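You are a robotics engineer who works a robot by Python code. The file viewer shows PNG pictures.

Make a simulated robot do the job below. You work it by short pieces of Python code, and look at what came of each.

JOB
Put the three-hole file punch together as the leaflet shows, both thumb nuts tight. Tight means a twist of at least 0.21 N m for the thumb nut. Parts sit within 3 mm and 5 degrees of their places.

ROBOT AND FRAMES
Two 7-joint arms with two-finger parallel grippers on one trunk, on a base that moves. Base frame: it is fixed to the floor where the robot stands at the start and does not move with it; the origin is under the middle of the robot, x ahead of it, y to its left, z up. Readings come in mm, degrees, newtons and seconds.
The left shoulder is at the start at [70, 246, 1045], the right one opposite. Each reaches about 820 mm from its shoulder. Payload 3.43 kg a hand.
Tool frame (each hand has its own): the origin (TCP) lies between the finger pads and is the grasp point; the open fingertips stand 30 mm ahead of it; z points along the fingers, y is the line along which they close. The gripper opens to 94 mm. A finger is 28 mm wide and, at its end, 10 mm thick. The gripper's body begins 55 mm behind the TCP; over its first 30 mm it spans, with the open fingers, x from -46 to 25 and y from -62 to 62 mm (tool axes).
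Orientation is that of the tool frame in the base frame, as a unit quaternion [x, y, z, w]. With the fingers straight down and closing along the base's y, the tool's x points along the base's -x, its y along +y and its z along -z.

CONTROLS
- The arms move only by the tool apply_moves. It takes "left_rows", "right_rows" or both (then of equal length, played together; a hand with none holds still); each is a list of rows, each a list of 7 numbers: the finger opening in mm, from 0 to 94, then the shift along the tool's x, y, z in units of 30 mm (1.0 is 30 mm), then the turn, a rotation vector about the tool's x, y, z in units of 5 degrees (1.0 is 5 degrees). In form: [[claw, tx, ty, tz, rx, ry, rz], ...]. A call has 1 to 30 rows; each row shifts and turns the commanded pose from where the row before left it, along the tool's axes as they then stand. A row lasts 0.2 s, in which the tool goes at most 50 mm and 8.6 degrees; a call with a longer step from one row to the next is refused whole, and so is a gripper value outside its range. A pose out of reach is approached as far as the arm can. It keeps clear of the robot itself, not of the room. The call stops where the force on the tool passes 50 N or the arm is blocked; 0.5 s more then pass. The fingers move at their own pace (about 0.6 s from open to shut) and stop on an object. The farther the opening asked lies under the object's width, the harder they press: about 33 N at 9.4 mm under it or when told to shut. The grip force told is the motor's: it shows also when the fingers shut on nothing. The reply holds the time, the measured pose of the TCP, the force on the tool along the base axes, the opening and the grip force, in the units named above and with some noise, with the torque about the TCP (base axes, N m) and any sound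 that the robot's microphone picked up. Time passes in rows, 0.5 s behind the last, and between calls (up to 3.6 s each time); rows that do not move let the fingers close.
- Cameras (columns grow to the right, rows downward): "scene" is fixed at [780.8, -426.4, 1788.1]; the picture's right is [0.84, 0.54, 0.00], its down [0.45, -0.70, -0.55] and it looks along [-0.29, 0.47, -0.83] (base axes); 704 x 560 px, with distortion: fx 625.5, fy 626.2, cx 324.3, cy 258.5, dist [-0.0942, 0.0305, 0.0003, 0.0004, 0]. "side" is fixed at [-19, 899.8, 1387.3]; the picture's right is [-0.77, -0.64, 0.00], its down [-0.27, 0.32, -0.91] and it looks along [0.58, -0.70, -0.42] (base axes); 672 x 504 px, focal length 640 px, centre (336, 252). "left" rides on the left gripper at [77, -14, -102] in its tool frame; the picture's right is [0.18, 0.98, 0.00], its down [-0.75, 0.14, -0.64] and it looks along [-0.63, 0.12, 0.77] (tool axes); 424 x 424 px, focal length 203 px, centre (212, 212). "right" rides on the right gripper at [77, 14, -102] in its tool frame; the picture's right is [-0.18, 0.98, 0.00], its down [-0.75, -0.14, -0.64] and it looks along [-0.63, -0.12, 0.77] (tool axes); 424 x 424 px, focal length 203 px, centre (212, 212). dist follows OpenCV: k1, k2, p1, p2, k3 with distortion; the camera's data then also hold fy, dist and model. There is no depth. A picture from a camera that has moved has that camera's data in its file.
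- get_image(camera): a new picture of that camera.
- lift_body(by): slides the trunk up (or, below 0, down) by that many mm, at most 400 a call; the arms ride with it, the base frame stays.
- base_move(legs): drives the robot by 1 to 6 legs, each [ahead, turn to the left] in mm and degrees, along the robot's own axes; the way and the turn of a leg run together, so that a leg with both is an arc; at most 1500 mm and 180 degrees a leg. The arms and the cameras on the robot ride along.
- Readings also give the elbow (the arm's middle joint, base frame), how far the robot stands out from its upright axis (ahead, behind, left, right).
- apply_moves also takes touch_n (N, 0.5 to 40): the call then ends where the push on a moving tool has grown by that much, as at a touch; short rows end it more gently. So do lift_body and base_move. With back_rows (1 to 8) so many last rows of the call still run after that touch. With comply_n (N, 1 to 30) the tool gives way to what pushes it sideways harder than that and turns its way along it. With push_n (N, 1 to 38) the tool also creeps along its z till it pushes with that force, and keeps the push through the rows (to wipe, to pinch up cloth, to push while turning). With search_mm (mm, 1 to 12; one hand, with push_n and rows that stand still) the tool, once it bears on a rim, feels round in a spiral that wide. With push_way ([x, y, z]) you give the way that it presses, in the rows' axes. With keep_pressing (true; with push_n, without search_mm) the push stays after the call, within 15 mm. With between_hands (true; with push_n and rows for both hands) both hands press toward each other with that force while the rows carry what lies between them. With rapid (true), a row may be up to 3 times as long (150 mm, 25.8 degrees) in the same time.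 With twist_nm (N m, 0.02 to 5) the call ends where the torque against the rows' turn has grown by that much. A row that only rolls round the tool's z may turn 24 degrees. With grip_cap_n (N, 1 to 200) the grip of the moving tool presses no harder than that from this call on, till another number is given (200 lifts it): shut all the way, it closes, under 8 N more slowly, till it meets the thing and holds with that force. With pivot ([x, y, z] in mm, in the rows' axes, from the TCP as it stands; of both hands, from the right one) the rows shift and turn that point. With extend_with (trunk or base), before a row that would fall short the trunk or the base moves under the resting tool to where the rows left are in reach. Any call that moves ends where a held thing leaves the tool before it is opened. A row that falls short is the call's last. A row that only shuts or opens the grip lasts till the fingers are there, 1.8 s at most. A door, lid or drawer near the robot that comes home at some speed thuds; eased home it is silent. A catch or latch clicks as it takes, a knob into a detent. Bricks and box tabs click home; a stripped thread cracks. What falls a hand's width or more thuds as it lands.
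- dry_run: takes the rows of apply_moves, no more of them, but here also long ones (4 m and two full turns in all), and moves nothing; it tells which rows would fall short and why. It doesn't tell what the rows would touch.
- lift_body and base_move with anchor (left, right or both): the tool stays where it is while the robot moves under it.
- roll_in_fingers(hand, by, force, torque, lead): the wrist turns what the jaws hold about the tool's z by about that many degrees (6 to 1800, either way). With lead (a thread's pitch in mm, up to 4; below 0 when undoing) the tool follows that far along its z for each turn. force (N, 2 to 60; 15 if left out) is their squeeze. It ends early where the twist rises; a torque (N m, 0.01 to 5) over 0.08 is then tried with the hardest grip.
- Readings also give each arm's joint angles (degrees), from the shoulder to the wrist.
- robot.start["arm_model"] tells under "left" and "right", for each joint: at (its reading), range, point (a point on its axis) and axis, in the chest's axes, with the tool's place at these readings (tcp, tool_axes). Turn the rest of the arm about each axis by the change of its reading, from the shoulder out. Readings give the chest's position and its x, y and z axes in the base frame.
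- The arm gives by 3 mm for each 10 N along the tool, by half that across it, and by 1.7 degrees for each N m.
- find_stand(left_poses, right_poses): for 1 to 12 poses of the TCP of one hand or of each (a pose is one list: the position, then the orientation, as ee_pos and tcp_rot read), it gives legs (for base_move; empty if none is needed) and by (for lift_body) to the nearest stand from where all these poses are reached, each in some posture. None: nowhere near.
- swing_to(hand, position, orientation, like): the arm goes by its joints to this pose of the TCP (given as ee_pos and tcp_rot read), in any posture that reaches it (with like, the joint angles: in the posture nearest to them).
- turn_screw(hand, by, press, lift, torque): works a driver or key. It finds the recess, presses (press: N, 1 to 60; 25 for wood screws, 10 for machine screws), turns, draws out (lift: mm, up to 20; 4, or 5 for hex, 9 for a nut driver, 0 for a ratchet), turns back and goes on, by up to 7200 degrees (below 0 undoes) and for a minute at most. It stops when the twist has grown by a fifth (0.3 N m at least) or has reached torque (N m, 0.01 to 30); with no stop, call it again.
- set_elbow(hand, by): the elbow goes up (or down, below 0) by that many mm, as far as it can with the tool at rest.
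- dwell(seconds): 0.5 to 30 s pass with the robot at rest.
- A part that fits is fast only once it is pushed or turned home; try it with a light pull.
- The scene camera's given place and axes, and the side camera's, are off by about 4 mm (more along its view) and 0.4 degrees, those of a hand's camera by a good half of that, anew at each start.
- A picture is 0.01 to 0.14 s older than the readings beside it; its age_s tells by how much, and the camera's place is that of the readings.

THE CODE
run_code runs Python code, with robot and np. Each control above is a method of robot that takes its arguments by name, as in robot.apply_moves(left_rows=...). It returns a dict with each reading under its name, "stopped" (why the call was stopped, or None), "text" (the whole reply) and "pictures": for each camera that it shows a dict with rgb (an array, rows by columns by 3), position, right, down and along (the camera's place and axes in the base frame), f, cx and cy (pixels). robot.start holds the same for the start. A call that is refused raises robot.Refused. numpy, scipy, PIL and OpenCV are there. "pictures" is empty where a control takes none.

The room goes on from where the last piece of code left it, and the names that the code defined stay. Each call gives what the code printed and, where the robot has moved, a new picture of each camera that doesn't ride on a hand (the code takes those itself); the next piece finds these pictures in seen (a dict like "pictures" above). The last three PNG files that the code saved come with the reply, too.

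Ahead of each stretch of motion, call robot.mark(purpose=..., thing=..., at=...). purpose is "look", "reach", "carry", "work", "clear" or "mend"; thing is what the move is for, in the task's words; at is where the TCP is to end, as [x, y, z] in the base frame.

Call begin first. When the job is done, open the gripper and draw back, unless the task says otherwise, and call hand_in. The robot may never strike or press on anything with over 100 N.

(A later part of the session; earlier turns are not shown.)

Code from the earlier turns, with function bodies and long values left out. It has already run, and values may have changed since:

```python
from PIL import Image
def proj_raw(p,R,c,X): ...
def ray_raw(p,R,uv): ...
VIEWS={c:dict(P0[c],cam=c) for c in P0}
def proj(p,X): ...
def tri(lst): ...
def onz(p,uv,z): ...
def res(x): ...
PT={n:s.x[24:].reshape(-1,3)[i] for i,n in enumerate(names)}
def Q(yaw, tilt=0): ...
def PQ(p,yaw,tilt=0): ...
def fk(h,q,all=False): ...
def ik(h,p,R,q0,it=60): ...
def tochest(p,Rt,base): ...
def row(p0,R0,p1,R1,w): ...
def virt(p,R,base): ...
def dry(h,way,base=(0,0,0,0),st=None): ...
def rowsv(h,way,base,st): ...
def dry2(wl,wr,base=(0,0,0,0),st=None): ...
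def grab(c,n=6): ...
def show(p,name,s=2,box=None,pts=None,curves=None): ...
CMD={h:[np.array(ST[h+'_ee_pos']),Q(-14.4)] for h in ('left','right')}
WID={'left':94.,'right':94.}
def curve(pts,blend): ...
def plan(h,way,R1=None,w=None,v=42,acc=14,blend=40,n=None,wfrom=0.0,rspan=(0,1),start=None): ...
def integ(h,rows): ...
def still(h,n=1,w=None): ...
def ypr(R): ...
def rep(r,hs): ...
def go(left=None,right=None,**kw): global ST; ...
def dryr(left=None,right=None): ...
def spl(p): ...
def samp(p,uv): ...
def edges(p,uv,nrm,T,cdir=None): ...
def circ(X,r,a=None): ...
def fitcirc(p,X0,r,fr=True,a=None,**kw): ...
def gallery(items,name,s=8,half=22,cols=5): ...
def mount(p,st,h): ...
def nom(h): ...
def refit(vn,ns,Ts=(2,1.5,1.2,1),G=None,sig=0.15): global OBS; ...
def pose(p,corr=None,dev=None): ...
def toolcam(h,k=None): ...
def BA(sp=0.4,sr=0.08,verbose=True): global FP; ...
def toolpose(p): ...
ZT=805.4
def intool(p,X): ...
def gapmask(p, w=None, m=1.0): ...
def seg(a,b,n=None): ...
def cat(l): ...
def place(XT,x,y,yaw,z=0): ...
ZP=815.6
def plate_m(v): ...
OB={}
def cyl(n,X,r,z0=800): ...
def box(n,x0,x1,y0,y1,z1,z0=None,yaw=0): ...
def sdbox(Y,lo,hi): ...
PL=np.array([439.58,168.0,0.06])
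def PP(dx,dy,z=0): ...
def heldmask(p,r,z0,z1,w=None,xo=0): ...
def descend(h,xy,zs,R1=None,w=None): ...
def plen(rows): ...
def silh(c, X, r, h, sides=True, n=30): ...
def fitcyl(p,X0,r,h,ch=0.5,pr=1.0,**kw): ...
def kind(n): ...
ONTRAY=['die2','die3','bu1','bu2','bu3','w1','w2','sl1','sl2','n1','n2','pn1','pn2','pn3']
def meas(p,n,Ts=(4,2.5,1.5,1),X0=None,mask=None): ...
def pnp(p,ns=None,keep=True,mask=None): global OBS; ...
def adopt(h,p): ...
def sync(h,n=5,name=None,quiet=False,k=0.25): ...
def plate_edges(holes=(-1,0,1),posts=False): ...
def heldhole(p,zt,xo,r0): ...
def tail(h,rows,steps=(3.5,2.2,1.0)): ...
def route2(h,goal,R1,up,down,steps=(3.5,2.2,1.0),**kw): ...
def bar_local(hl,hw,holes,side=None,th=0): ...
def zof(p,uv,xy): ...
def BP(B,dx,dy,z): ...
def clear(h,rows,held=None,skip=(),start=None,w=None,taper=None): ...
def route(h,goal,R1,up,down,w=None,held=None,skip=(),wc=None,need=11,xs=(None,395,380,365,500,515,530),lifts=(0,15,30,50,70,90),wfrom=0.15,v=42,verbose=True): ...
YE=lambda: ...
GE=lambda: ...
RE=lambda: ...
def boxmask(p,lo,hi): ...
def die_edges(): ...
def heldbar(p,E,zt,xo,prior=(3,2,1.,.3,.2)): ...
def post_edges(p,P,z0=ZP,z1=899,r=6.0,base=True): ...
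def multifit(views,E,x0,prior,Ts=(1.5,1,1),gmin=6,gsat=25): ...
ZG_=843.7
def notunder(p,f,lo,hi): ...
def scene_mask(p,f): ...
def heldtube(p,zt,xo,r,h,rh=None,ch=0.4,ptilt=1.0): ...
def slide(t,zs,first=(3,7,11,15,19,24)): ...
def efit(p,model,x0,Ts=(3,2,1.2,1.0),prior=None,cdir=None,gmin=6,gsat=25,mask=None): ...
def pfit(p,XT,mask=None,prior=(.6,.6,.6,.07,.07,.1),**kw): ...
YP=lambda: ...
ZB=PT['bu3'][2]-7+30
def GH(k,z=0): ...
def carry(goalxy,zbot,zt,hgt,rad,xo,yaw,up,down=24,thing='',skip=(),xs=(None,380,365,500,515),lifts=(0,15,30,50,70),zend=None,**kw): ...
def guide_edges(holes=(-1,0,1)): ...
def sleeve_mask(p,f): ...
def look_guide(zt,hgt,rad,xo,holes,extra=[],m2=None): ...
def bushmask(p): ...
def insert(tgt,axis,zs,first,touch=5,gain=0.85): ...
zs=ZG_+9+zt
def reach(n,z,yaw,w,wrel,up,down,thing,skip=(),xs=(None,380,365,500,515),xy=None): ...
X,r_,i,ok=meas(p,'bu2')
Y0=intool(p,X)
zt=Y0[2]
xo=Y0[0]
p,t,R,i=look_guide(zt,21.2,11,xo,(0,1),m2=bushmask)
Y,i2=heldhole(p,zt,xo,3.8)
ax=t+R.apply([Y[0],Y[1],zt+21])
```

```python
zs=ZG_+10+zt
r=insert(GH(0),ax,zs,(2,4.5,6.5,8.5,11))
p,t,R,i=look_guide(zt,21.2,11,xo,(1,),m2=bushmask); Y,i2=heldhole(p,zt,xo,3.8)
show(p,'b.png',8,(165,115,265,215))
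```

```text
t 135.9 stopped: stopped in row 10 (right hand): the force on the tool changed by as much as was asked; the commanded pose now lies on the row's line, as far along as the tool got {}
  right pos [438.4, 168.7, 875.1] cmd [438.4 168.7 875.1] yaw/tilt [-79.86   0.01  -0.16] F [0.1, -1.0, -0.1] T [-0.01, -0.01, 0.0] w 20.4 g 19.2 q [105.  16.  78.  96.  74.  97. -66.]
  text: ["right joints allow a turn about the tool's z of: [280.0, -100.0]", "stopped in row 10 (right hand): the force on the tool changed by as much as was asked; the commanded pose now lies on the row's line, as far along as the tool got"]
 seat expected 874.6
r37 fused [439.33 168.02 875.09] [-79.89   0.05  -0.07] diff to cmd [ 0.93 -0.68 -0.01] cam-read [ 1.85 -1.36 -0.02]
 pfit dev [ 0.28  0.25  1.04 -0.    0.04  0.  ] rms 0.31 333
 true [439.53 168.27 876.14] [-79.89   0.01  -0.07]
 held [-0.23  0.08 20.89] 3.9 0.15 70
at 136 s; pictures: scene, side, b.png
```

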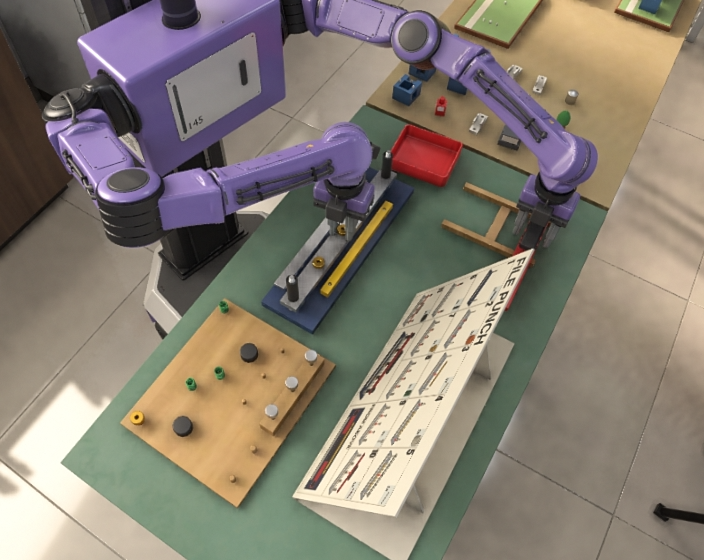

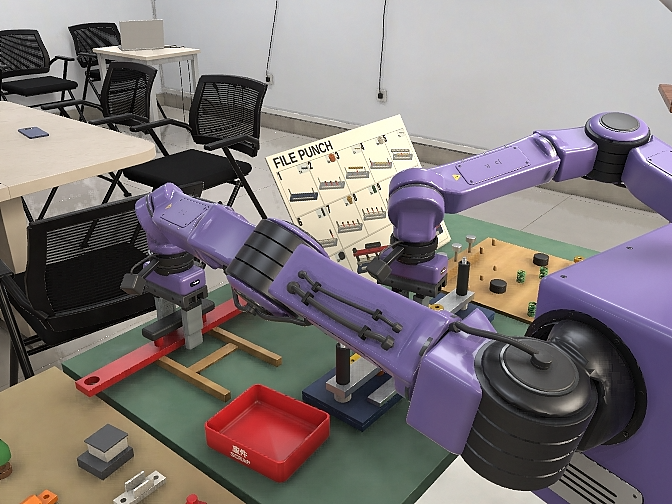

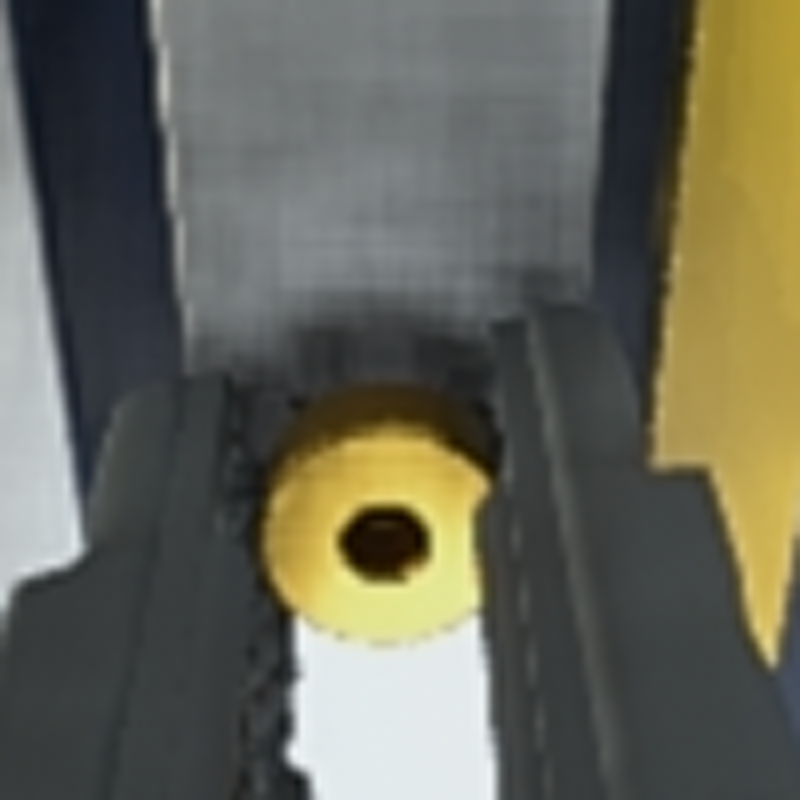

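```python
cyl('b_2',GH(0,853.8),11,844)
p=reach('bu1',ZB+1.5,-80,34,34,35,40,'third bush',skip=('guide2','b_2'))
X,r_,i,ok=meas(p,'bu1'); Y0=intool(p,X); print(Y0,r_,i['rms'],i['n'])
sc=grab('scene',8); sd=grab('side',8)
def height_at(q,xy,z0,r0,Ts=(1.5,1,.8)):
    X,r_,i=fitcirc(q,np.r_[xy[:2],z0],r0,Ts=Ts); return zof(q,proj(q,X)[0],xy),r_
for k in (-1,0): print('bush',k,height_at(sc,GH(k),853.7,3.6),height_at(sc,GH(k),853.7,10.8))
for vn in ('r33','r36','r37'): pass
for vn,k in (('l15',0),('l16',0),('l15',1),('l16',1),('r17',-1),('r19',-1)):
    q=VIEWS[vn]; X,r_,i=fitcirc(q,PP(0,83.1*k,823.8),3.7,Ts=(3,2,1)); print(vn,k,X-PP(0,83.1*k,823.8),r_)
u,v_=proj(sc,GH(-.5,850))[0]; show(sc,'b.png',12,(u-35,v_-35,u+35,v_+35),curves=[circ(GH(k,z),11)[0] for k in (-1,0) for z in (843.7,853.7)])
```

```text
route 540 16 rows {'finger': (17.2, 's_1', 5), 'body': (51.4, 'post1', 7), 'cam': (96.0, 'post1', 8)} [[440.0, 168.0, 911.0], [365.0, 2.0, 911.0], [344.0, -307.0, 891.0], [344.0, -307.0, 858.0]]
{'finger': (16.5, 'yellow', 0), 'body': (51.4, 'post1', 8), 'cam': (96.0, 'post1', 9)}
t 140.6 stopped: None {}
  right pos [342.7, -308.4, 848.3] cmd [ 343.63 -306.69  851.17] yaw/tilt [-79.86   0.01  -0.16] F [0.0, 0.7, 0.5] T [-0.01, 0.03, -0.03] w 34.5 g 0.0 q [ 123.   80.   52.   98.   63.  102. -130.]
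  text: ["right joints allow a turn about the tool's z of: [300.0, -40.0]"]
r38 fused [ 342.93 -307.51  849.22] [-79.91   0.01  -0.08] diff to cmd [-0.7  -0.82 -1.95] cam-read [0.46 1.78 1.83]
 pnp dev [ 0.18  0.42 -0.45  0.04 -0.04 -0.07] [('bu1', np.float64(4.0), [0.0, -0.5]), ('n2', np.float64(14.9), [-0.1, 0.2])]
 true [ 343.09 -307.01  848.71] [-79.98   0.06  -0.04]
[-0.3   0.52 22.03] 3.992216414708451 0.14932869697822504 72
bush -1 (np.float64(853.6701575065854), np.float64(3.1101076310695883)) (np.float64(853.1015221745103), np.float64(11.114160992848127))
bush 0 (np.float64(853.8979642422163), np.float64(3.3075925442920098)) (np.float64(853.6248968073587), np.float64(11.222641657144374))
l15 0 [ 0.52 -0.14  0.  ] 3.6126885055174083
l16 0 [0.08 0.34 0.  ] 3.427896672706321
l15 1 [0.06 0.29 0.  ] 3.5146706133592347
l16 1 [ 0.  -0.2  0. ] 3.5189114248887288
r17 -1 [-0.65  0.95  0.  ] 2.9409460100465754
r19 -1 [-0.51  0.23  0.  ] 3.4573046465642707
at 141 s; pictures: scene, side, a.png, b.png
```

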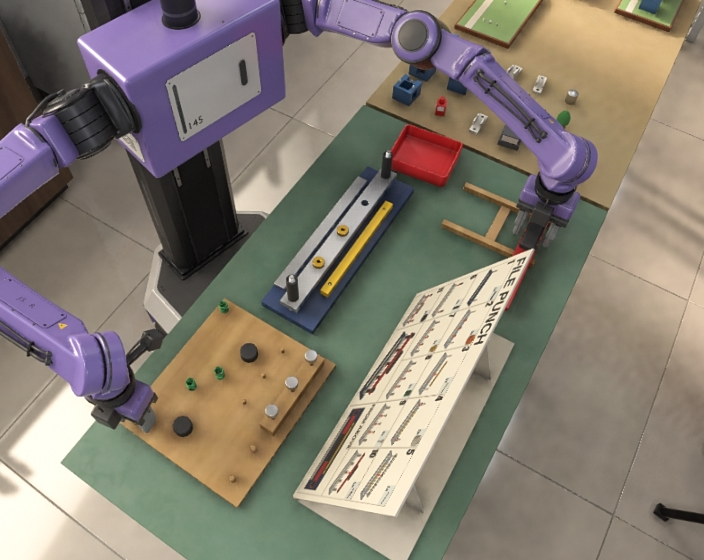

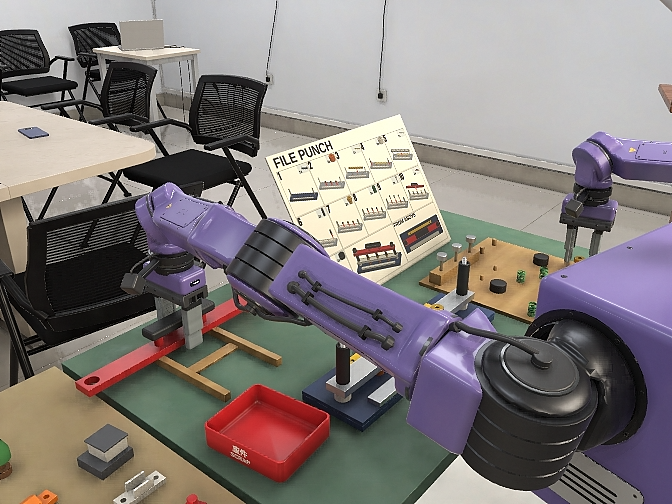

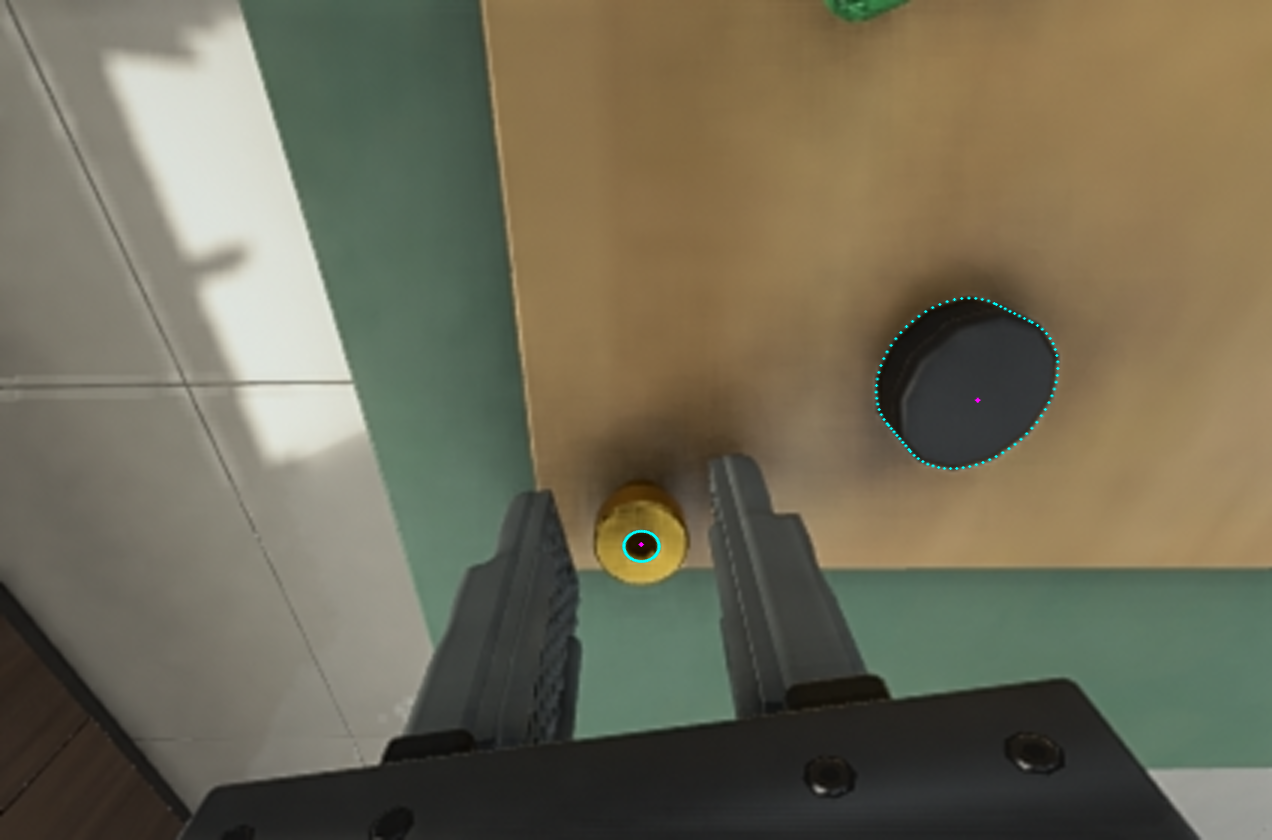

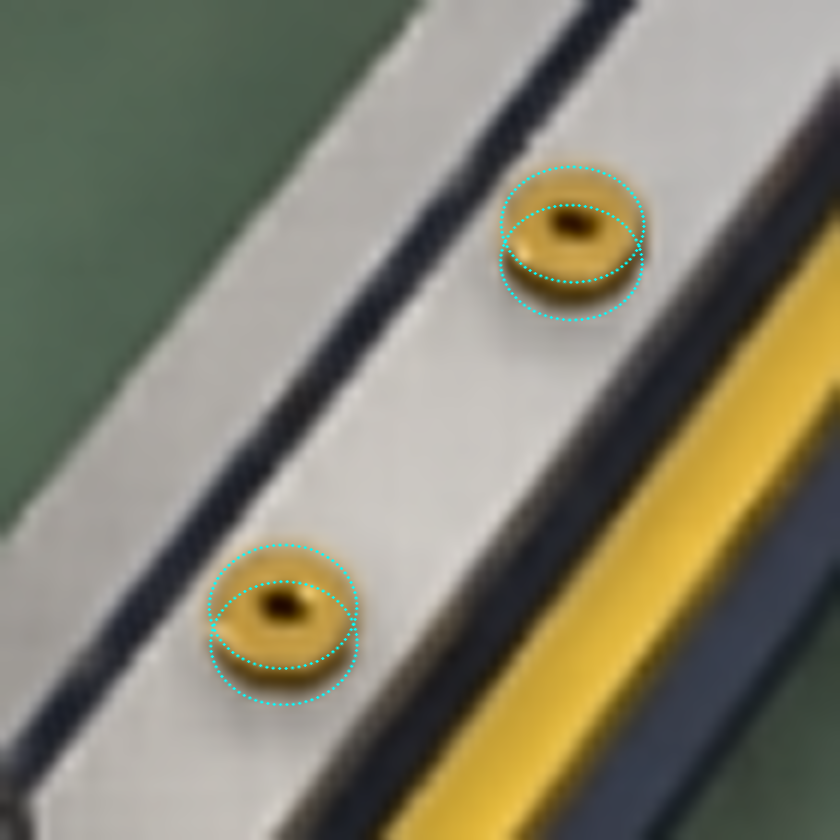

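```python
T_=[]
for vn in ('r36','r37'):
    q=VIEWS[vn]; u,v_=proj(q,GH(-1,850))[0]
    T_.append(show(q,None,16,(u-20,v_-20,u+20,v_+15),curves=[circ(GH(-1,z),11)[0] for z in (843.7,853.7)]+[circ(GH(-1,853.7),3.9)[0]]))
    T_.append(show(q,None,16,(u-20,v_-20,u+20,v_+15)))
Image.fromarray(np.vstack([np.hstack(T_[:2]),np.hstack(T_[2:])])).save('a.png')
T_=[]
for q,X,zz in ((VIEWS['scene'],PT['bu3'],(816.67,826.67)),(sc,GH(-1),(843.7,853.7))):
    u,v_=proj(q,np.r_[X[:2],zz[1]])[0]; T_.append(show(q,None,24,(u-12,v_-12,u+12,v_+14),curves=[circ(np.r_[X[:2],z],11)[0] for z in zz]))
Image.fromarray(np.hstack(T_)).save('b.png')
u,v_=proj(sd,GH(-1,850))[0]; show(sd,'c.png',16,(u-25,v_-20,u+25,v_+20),curves=[circ(GH(-1,z),11)[0] for z in (843.7,853.7)])
```

```text
at 141 s; pictures: a.png, b.png, c.png
```

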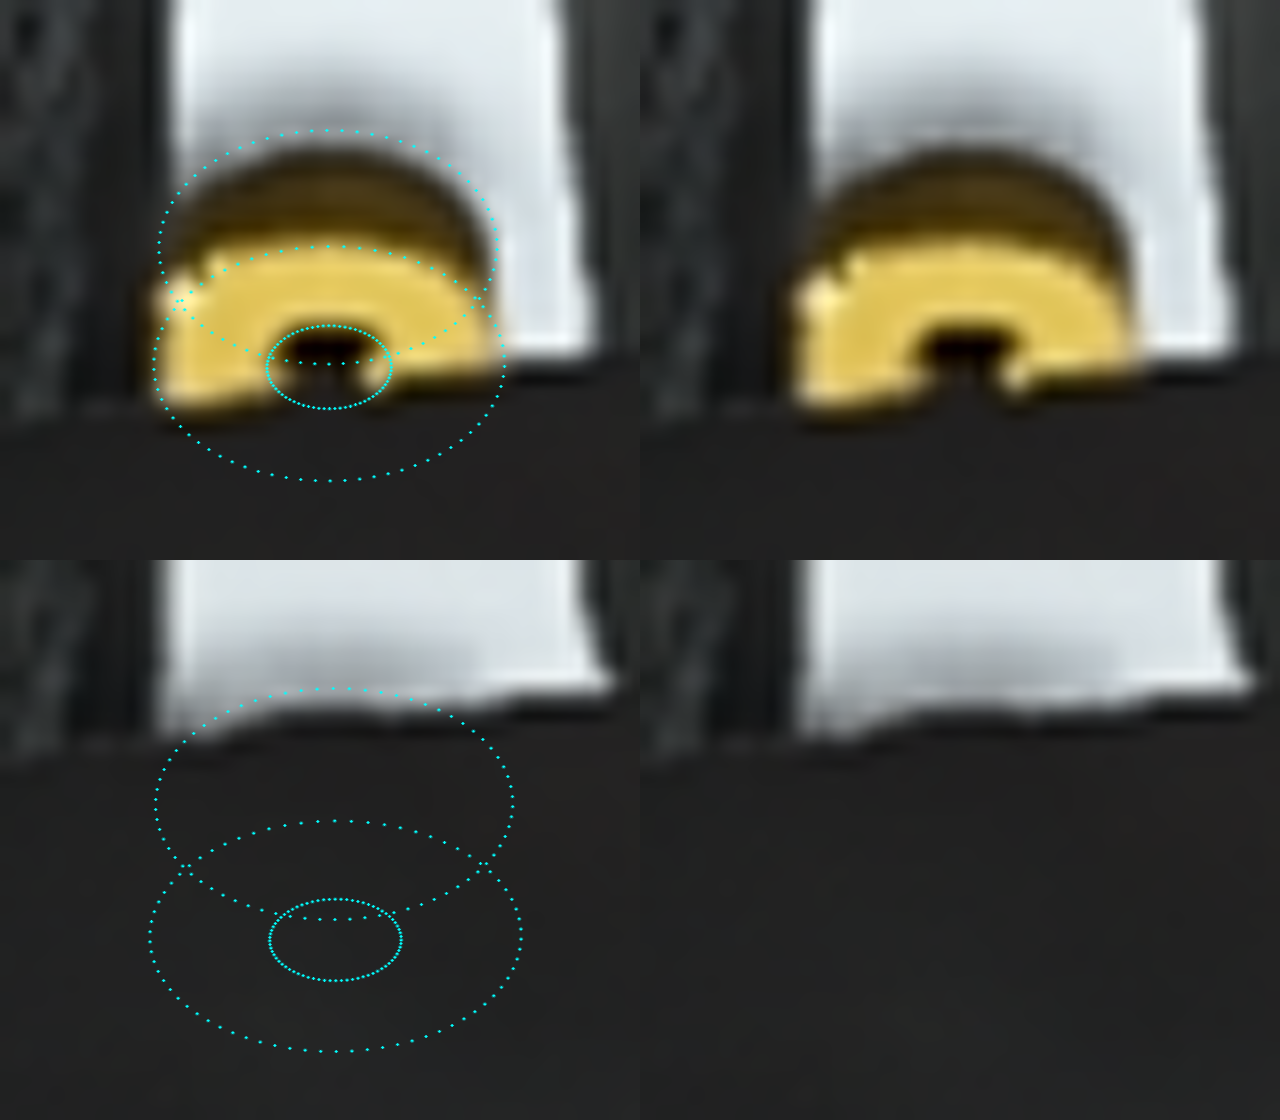

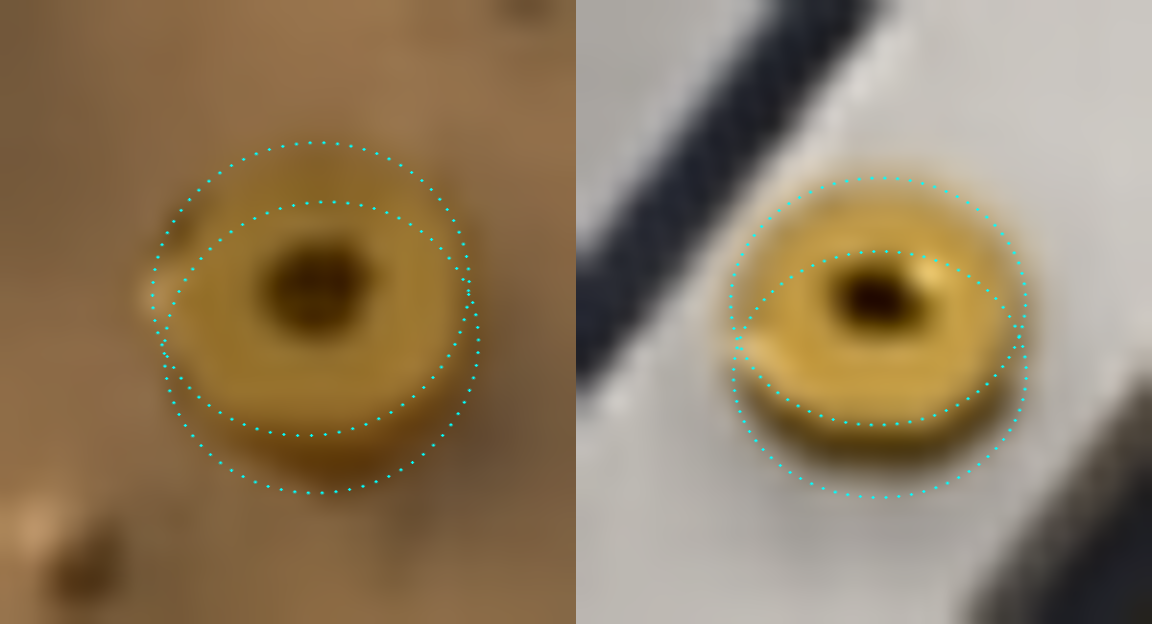

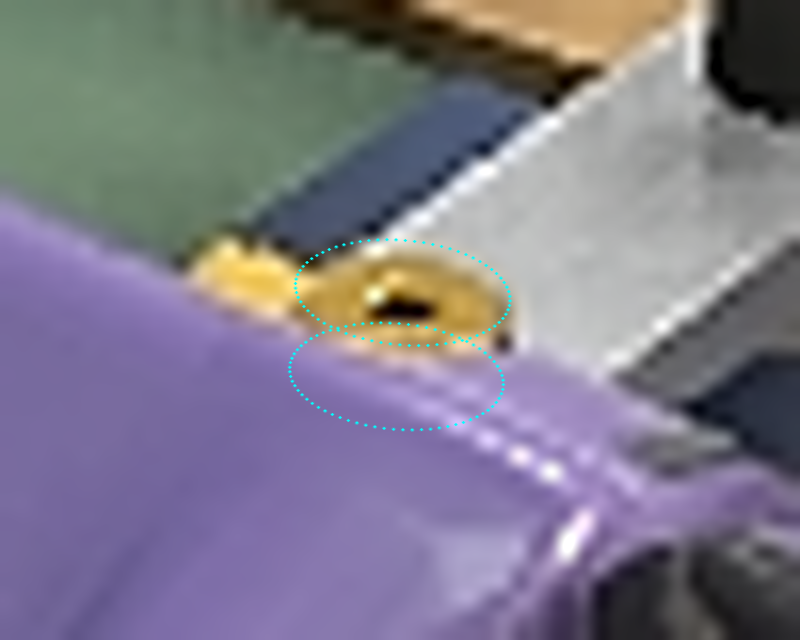

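```python
OB.pop('bu1'); ONTRAY.remove('bu1'); zt=Y0[2]; xo=Y0[0]
r=carry(GH(1),ZG_+4,zt,21.2,11,xo,-65,50,thing='third bush',zend=875,skip=('guide2',))
p,t,R,i=look_guide(zt,21.2,11,xo,(1,),m2=bushmask); Y,i2=heldhole(p,zt,xo,3.8)
ax=t+R.apply([Y[0],Y[1],zt+21]); print('axis',ax,GH(1))
show(p,'a.png',3,(0,0,424,280),curves=[i['X'],i2['X']]); show(p,'b.png',8,(165,115,265,215),curves=[circ(GH(1,ZG_),7.27)[0]])
```

```text
route 614 18 rows {'finger': (14.4, 's_1', 10), 'body': (54.8, 'post1', 8), 'cam': (72.9, 'post2', 17), 'held': (17.9, 'b_2', 14)} [[343.0, -307.0, 899.0], [380.0, 2.0, 915.0], [439.0, 251.0, 915.0], [439.0, 251.0, 898.0]]
t 145.7 stopped: None {}
  right pos [438.4, 250.9, 893.5] cmd [439.46 250.77 890.93] yaw/tilt [-64.93   0.16   0.04] F [0.2, 0.5, -0.7] T [-0.02, 0.01, -0.01] w 21.1 g 19.1 q [107.   1.  80.  86.  77.  98. -78.]
  text: ["right joints allow a turn about the tool's z of: [290.0, -90.0]"]
r39 fused [439.41 251.23 893.9 ] [-64.9    0.11   0.03] diff to cmd [-0.05  0.46  2.97] cam-read [2.01 0.67 0.81]
 pfit dev [ 0.14  0.02 -0.26  0.    0.06 -0.01] rms 0.29 427
 true [439.44 251.26 893.63] [-64.9    0.05   0.03]
 held [-0.14  0.07 22.03] 3.93 0.12 72
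axis [439.6  251.19 850.59] [439.58 250.5    0.  ]
at 146 s; pictures: scene, side, a.png, b.png
```

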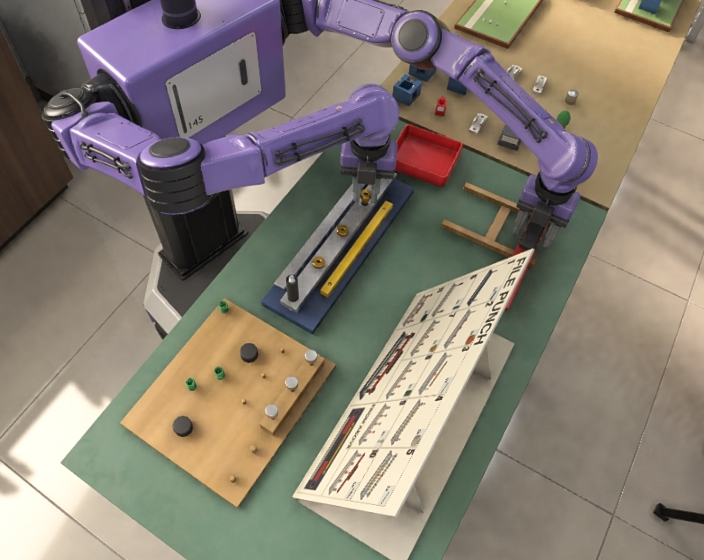

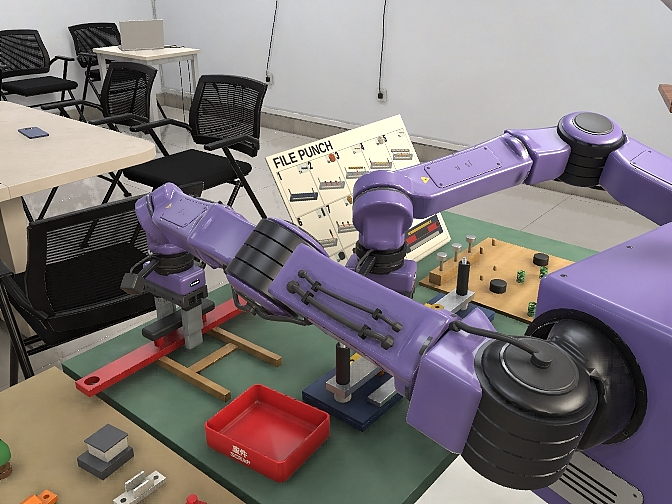

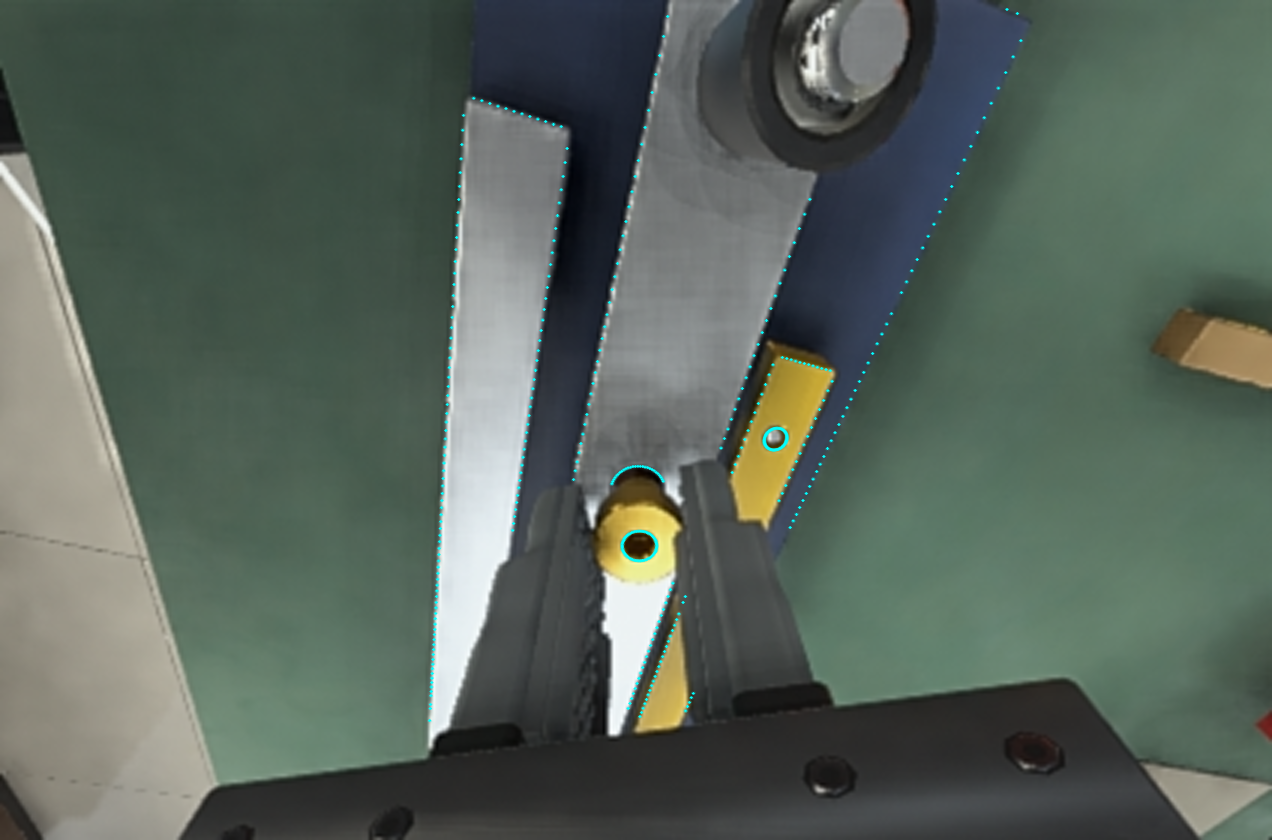

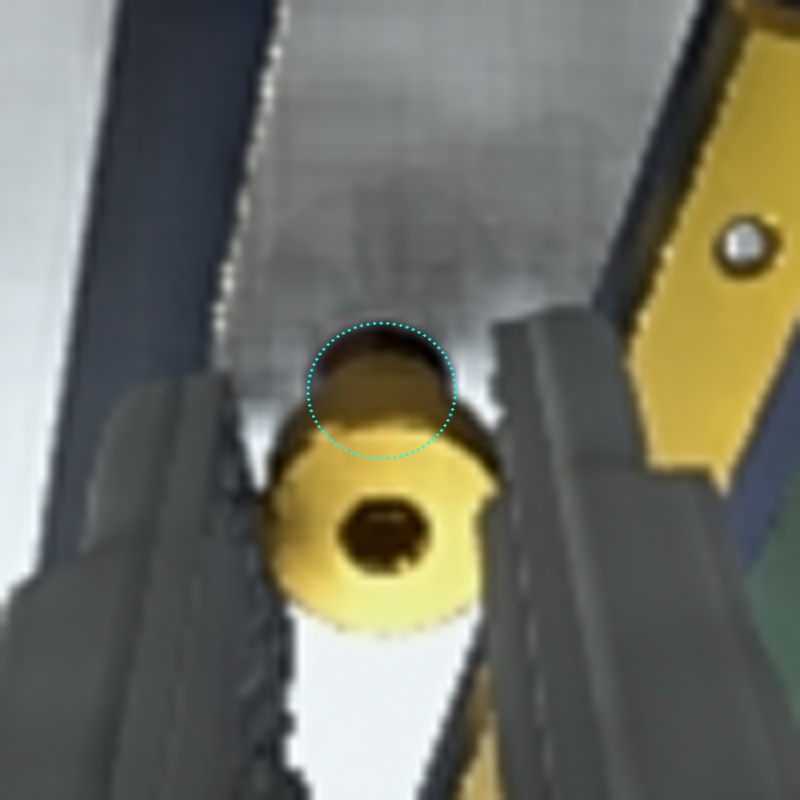

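```python
zs=ZG_+10+zt
r=insert(GH(1),ax,zs,(2,4.5,6.5,8.5,11))
p,t,R,i=look_guide(zt,21.2,11,xo,(),m2=bushmask); Y,i2=heldhole(p,zt,xo,3.8)
show(p,'b.png',8,(165,115,265,215))
```

```text
t 148.3 stopped: stopped in row 10 (right hand): the force on the tool changed by as much as was asked; the commanded pose now lies on the row's line, as far along as the tool got {}
  right pos [439.9, 251.2, 876.4] cmd [439.9 251.2 876.4] yaw/tilt [-64.93   0.16   0.04] F [0.6, -1.1, -0.3] T [0.02, 0.0, 0.04] w 21.1 g 19.6 q [105.   1.  79.  86.  77.  97. -76.]
  text: ["right joints allow a turn about the tool's z of: [300.0, -90.0]", "stopped in row 10 (right hand): the force on the tool changed by as much as was asked; the commanded pose now lies on the row's line, as far along as the tool got"]
 seat expected 875.7
r40 fused [439.64 251.1  876.56] [-64.92   0.11  -0.01] diff to cmd [-0.26 -0.1   0.16] cam-read [-0.53 -0.19  0.32]
 pfit dev [-0.07 -0.13 -0.37  0.    0.07 -0.01] rms 0.32 356
 true [439.42 250.98 876.16] [-64.93   0.04  -0.01]
 held [-0.12  0.08 22.03] 3.91 0.12 72
at 148 s; pictures: scene, side, b.png
```

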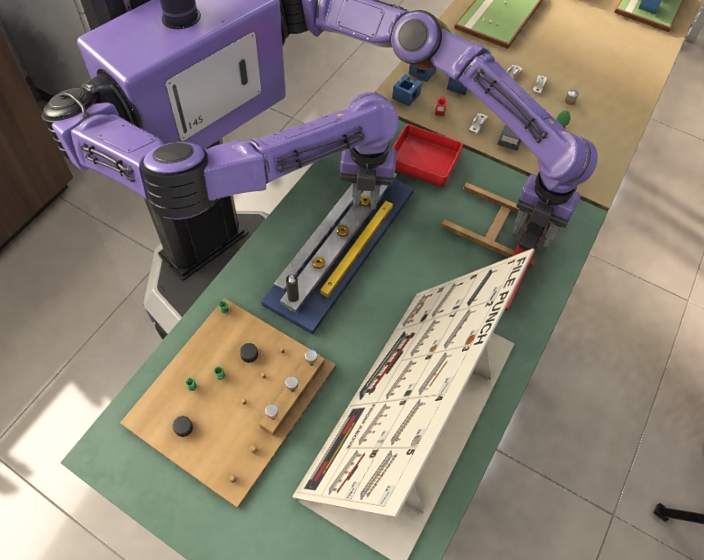

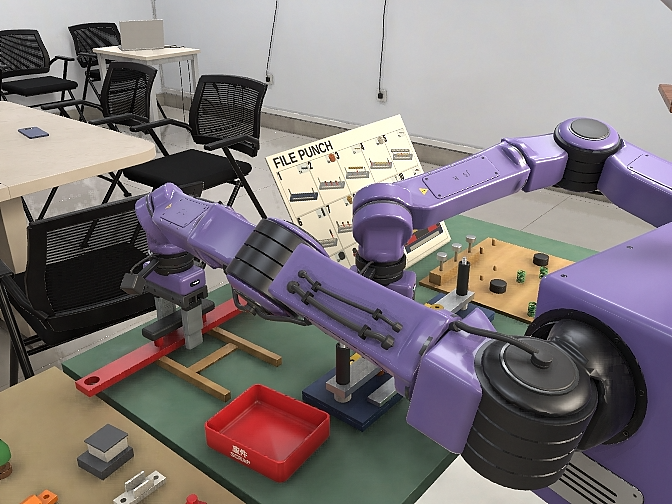

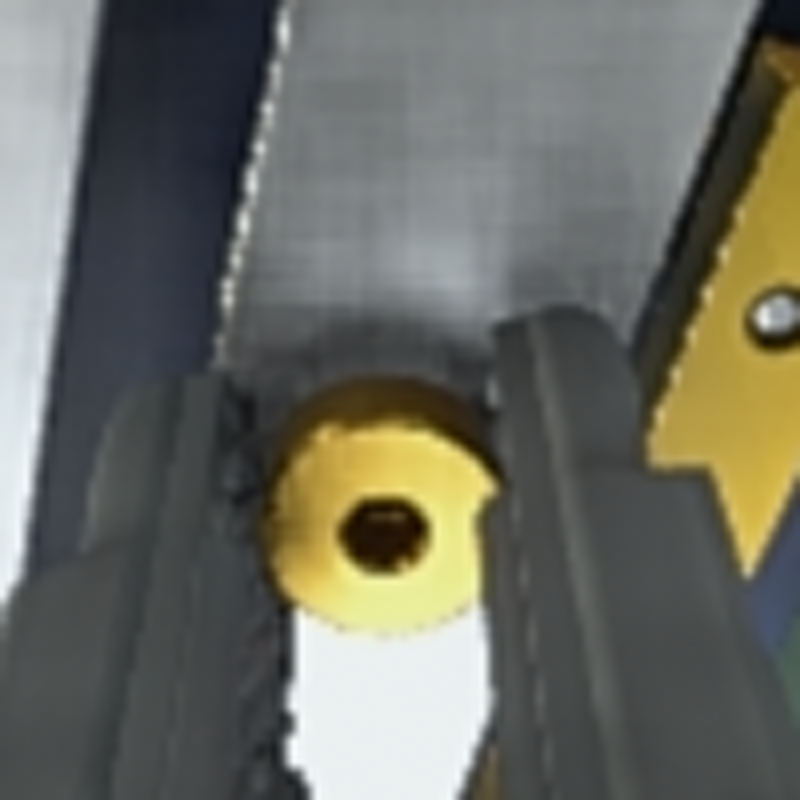

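```python
def tray_m(v):
    x,y,yaw,hx,hy=v
    return place(cat([seg([hx,-hy+2,0],[hx,hy-2,0],90),seg([-hx,-hy+2,0],[-hx,hy-2,0],90),seg([-hx+2,hy,0],[hx-2,hy,0],80),seg([-hx+2,-hy,0],[hx-2,-hy,0],80)]),x,y,yaw,ZT)
for vn in ('scene','R2','r6','r10','r17','r23','r27','r32','r35','r38'):
    q=VIEWS[vn]; q.setdefault('w',38)
    x,i=efit(q,tray_m,[438.7,-188.6,-0.7,120,140],Ts=(2,1.5,1),prior=[1,1,.2,.05,.05],mask=None if vn=='scene' else gapmask(q,m=3)); print(vn,x,i['n'],round(i['rms'],2))
cyl('b_3',GH(1,853),11,844)
PT['sp1'][:2]=[336.8,-68.2]; PT['sp2'][:2]=[406.3,-172.3]; PT['sp3'][:2]=[378.9,-213.9]
p=reach('sp1',846.5,-70,30,34,35,45,'first spring',skip=('guide2','b_3'))
```

```text
scene [ 438.45 -188.56   -0.59  120.09  139.99] 339 0.16
R2 [ 438.96 -188.98   -0.65  120.    140.  ] 94 0.2
r6 [ 437.98 -188.6    -0.94  120.33  140.  ] 65 0.3
r10 [ 438.83 -189.34   -0.87  120.    140.  ] 35 0.23
r17 [ 438.52 -189.1    -0.61  120.13  140.  ] 110 0.24
r23 [ 438.48 -188.51   -0.93  119.96  140.  ] 76 0.31
r27 [ 438.21 -189.25   -0.63  120.12  140.  ] 135 0.23
r32 [ 438.1  -188.71   -0.71  120.14  140.  ] 126 0.21
r35 [ 438.33 -188.62   -0.71  119.77  140.  ] 98 0.32
r38 [ 439.01 -188.35   -0.74  120.    140.  ] 71 0.24
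route 388 12 rows {'finger': (21.3, 'b_2', 4), 'body': (38.5, 'post1', 8), 'cam': (53.8, 'post2', 0)} [[439.0, 251.0, 911.0], [337.0, -68.0, 892.0], [337.0, -68.0, 853.0]]
{'finger': (16.6, 'yellow', 0), 'body': (38.5, 'post1', 9), 'cam': (43.4, 'post2', 0)}
t 152.2 stopped: None {}
  right pos [335.9, -67.5, 845.7] cmd [336.8 -68.2 846.5] yaw/tilt [-69.89  -0.19   0.13] F [-0.4, -0.6, -0.6] T [-0.01, 0.0, 0.01] w 29.9 g 0.1 q [114.  65.  63. 127.  66.  96. -95.]
  text: ["right joints allow a turn about the tool's z of: [270.0, -80.0]"]
r41 fused [336.44 -67.77 846.17] [-69.84  -0.15   0.13] diff to cmd [-0.36  0.43 -0.33] cam-read [ 1.07 -0.54  0.93]
no landmarks
at 152 s; pictures: scene, side, a.png
```

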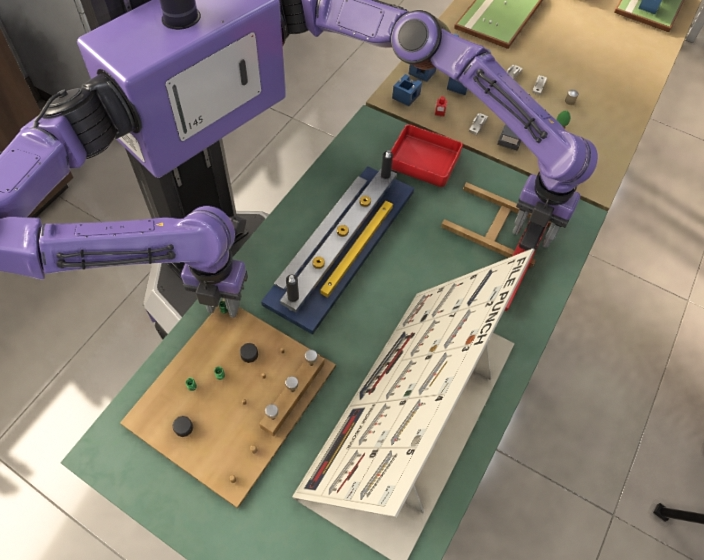

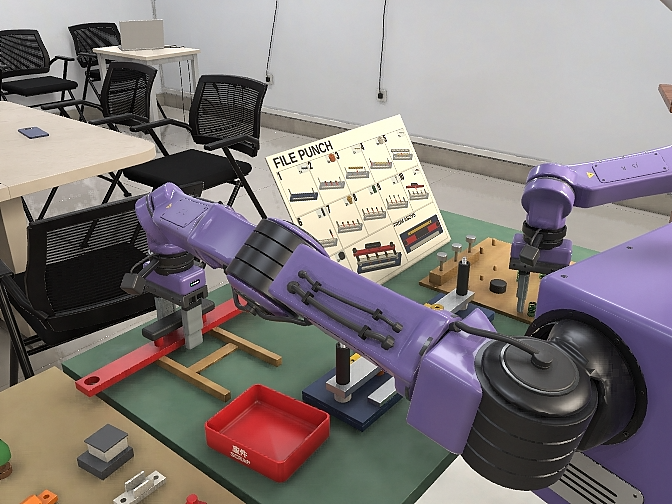

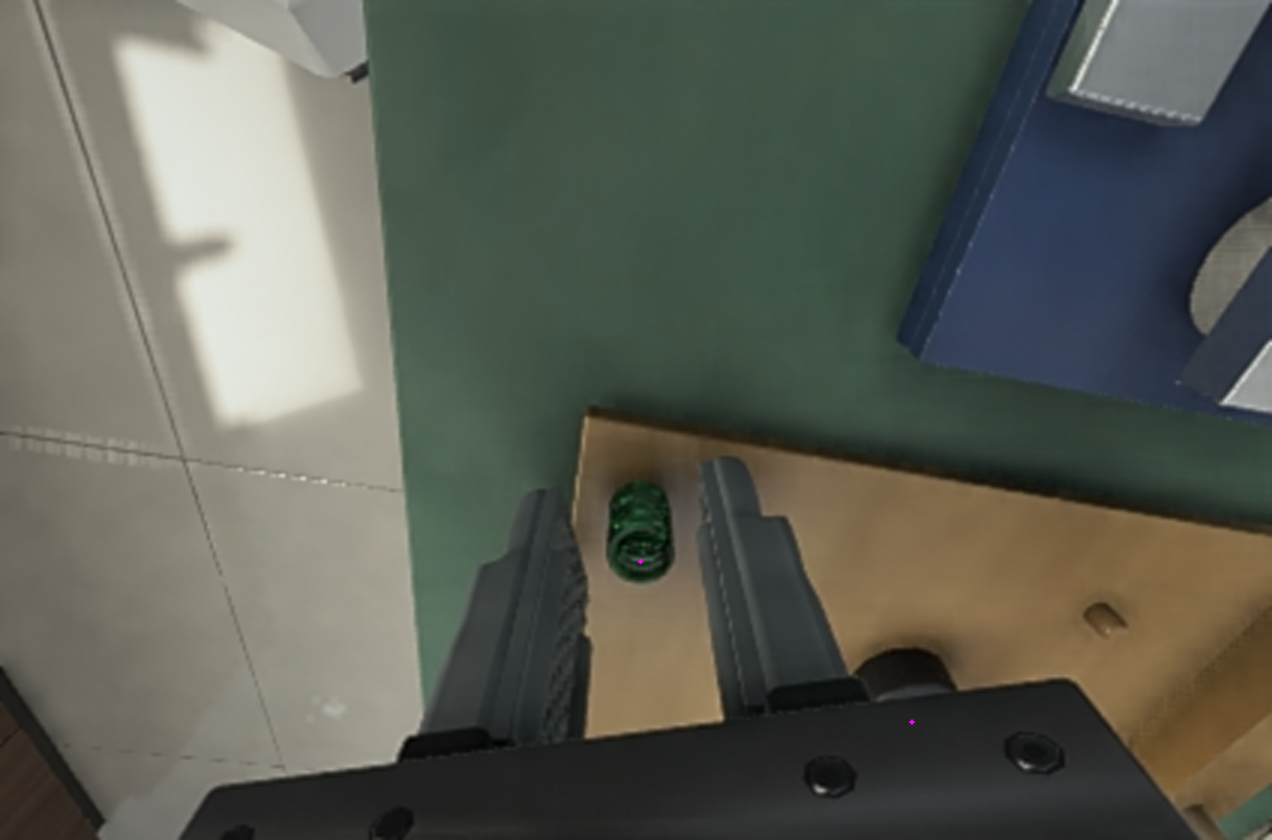

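```python
TE=tray_m([438.5,-188.75,-0.68,120.05,140])
def traypose(p):
    c=pose(p)[1]; l=[TE]+[silh(c,PT[n]-[0,0,.5],kind(n)[1]+.08,kind(n)[2]-1) for n in ONTRAY]
    l.append(place(cat([seg([-55,-188,0],[-55,-150,0],20),seg([-53,-190,0],[-20,-190,0],20)]),*PL,ZP))
    i=pfit(p,cat(l),gapmask(p,m=2),gmin=3,gsat=12); t,R=adopt('right',p); print(' true',t,ypr(R)); return i
def fitspring(p,X0,zb):
    c=pose(p)[1]
    v,i=efit(p,lambda v:silh(c,[v[0],v[1],v[3]-.5],v[2],v[3]-zb-1),[X0[0],X0[1],7.5,zb+22.5],Ts=(3,2,1.5,1),prior=[2,2,.3,2],gmin=3,gsat=12,mask=gapmask(p,m=.3)); print(' spring',v,v[3]-zb,round(i['rms'],2),i['n']); return v,i
i=traypose(p); v,i2=fitspring(p,PT['sp1'],ZT); Y0=intool(p,[v[0],v[1],ZT]); print(Y0)
show(p,'a.png',3,(0,0,424,280),curves=[i['X']]); show(p,'b.png',14,(185,145,245,205),curves=[i2['X']])
```

```text
pfit dev [-0.03 -0.05  0.    0.01 -0.   -0.06] rms 0.2 121
 true [336.32 -67.81 846.16] [-69.9   -0.15   0.14]
 spring [336.67 -68.27   7.63 827.47] 22.066266637411104 0.21 86
[-0.68  0.23 40.75]
at 152 s; pictures: a.png, b.png
```

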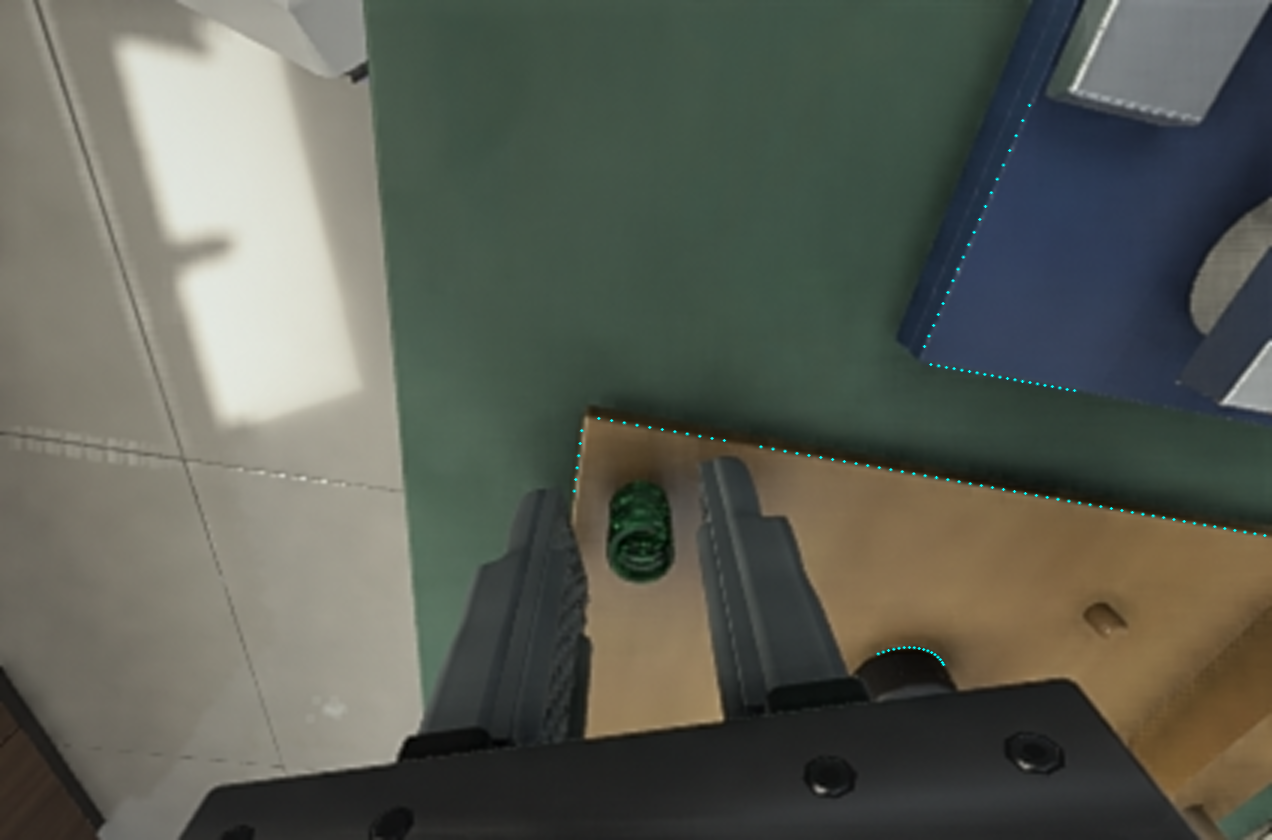

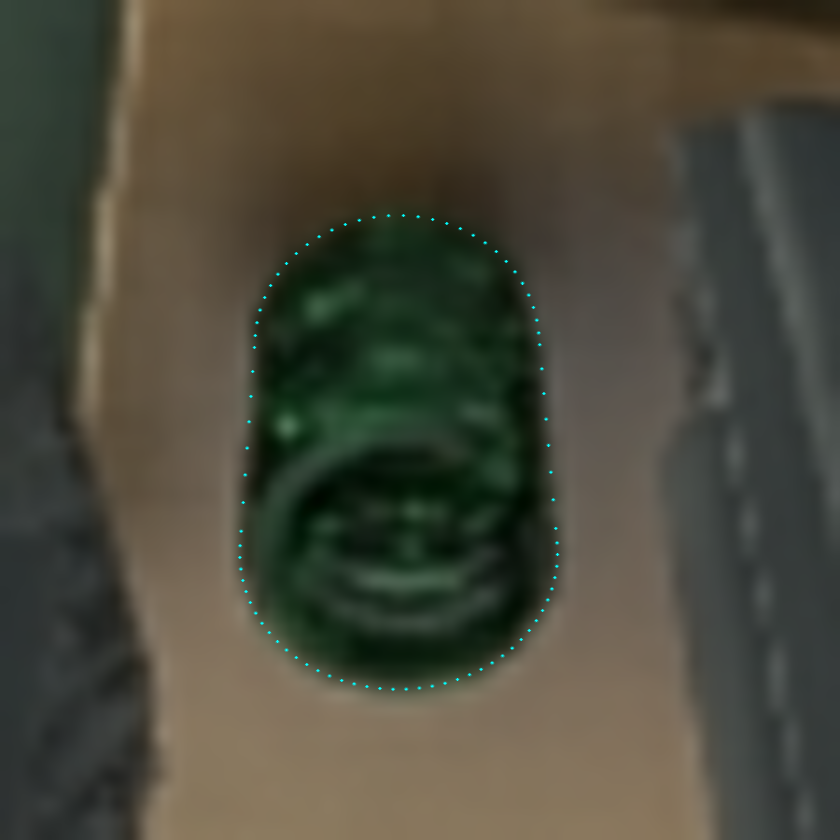

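```python
OB.pop('sp1'); ZBU=852.8; hs=24; zt=Y0[2]-hs; xo=Y0[0]
r=carry(GH(1),ZBU+4,zt,hs,7.6,xo,-68,60,thing='first spring',zend=893,skip=('guide2','b_3'),grip_cap_n=10)
def bush_edges(ks): return [circ(GH(k,ZBU),3.9) for k in ks]
p,t,R,i=look_guide(zt,hs,7.6,xo,())
v,i2=fitspring(p,t+R.apply([xo,0,zt+hs]),t[2]-zt-hs); print('in tool',intool(p,[v[0],v[1],t[2]-zt-hs]),'target',GH(1))
show(p,'a.png',3,(0,0,424,280),curves=[i['X']]); show(p,'b.png',12,(178,130,248,205),curves=[i2['X'],circ(GH(1,ZBU),11)[0]])
```

```text
route 390 12 rows {'finger': (33.5, 'b_2', 7), 'body': (52.2, 'post1', 4), 'cam': (78.9, 'post2', 11), 'held': (23.7, 'b_2', 8)} [[336.0, -68.0, 906.0], [439.0, 251.0, 922.0], [439.0, 251.0, 904.0]]
t 157.1 stopped: None {}
  right pos [441.5, 250.2, 896.7] cmd [439.33 251.13 897.55] yaw/tilt [-67.98   0.     0.  ] F [-0.4, 0.3, 0.4] T [0.02, -0.03, 0.01] w 14.4 g 7.9 q [108.   1.  79.  86.  79.  98. -75.]
  text: ["right joints allow a turn about the tool's z of: [290.0, -90.0]"]
r42 fused [441.04 250.03 897.34] [-67.93   0.05  -0.01] diff to cmd [ 1.71 -1.09 -0.21] cam-read [-0.91 -0.33  1.28]
 pfit dev [-1.02  0.2  -0.17  0.01  0.09  0.04] rms 0.32 390
 true [439.92 250.26 897.13] [-67.89  -0.04  -0.  ]
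 spring [440.34 248.95   7.74 878.06] 21.68017321288903 0.29 43
in tool [-1.39 -0.07 40.75] target [439.58 250.5    0.  ]
at 157 s; pictures: scene, side, a.png, b.png
```

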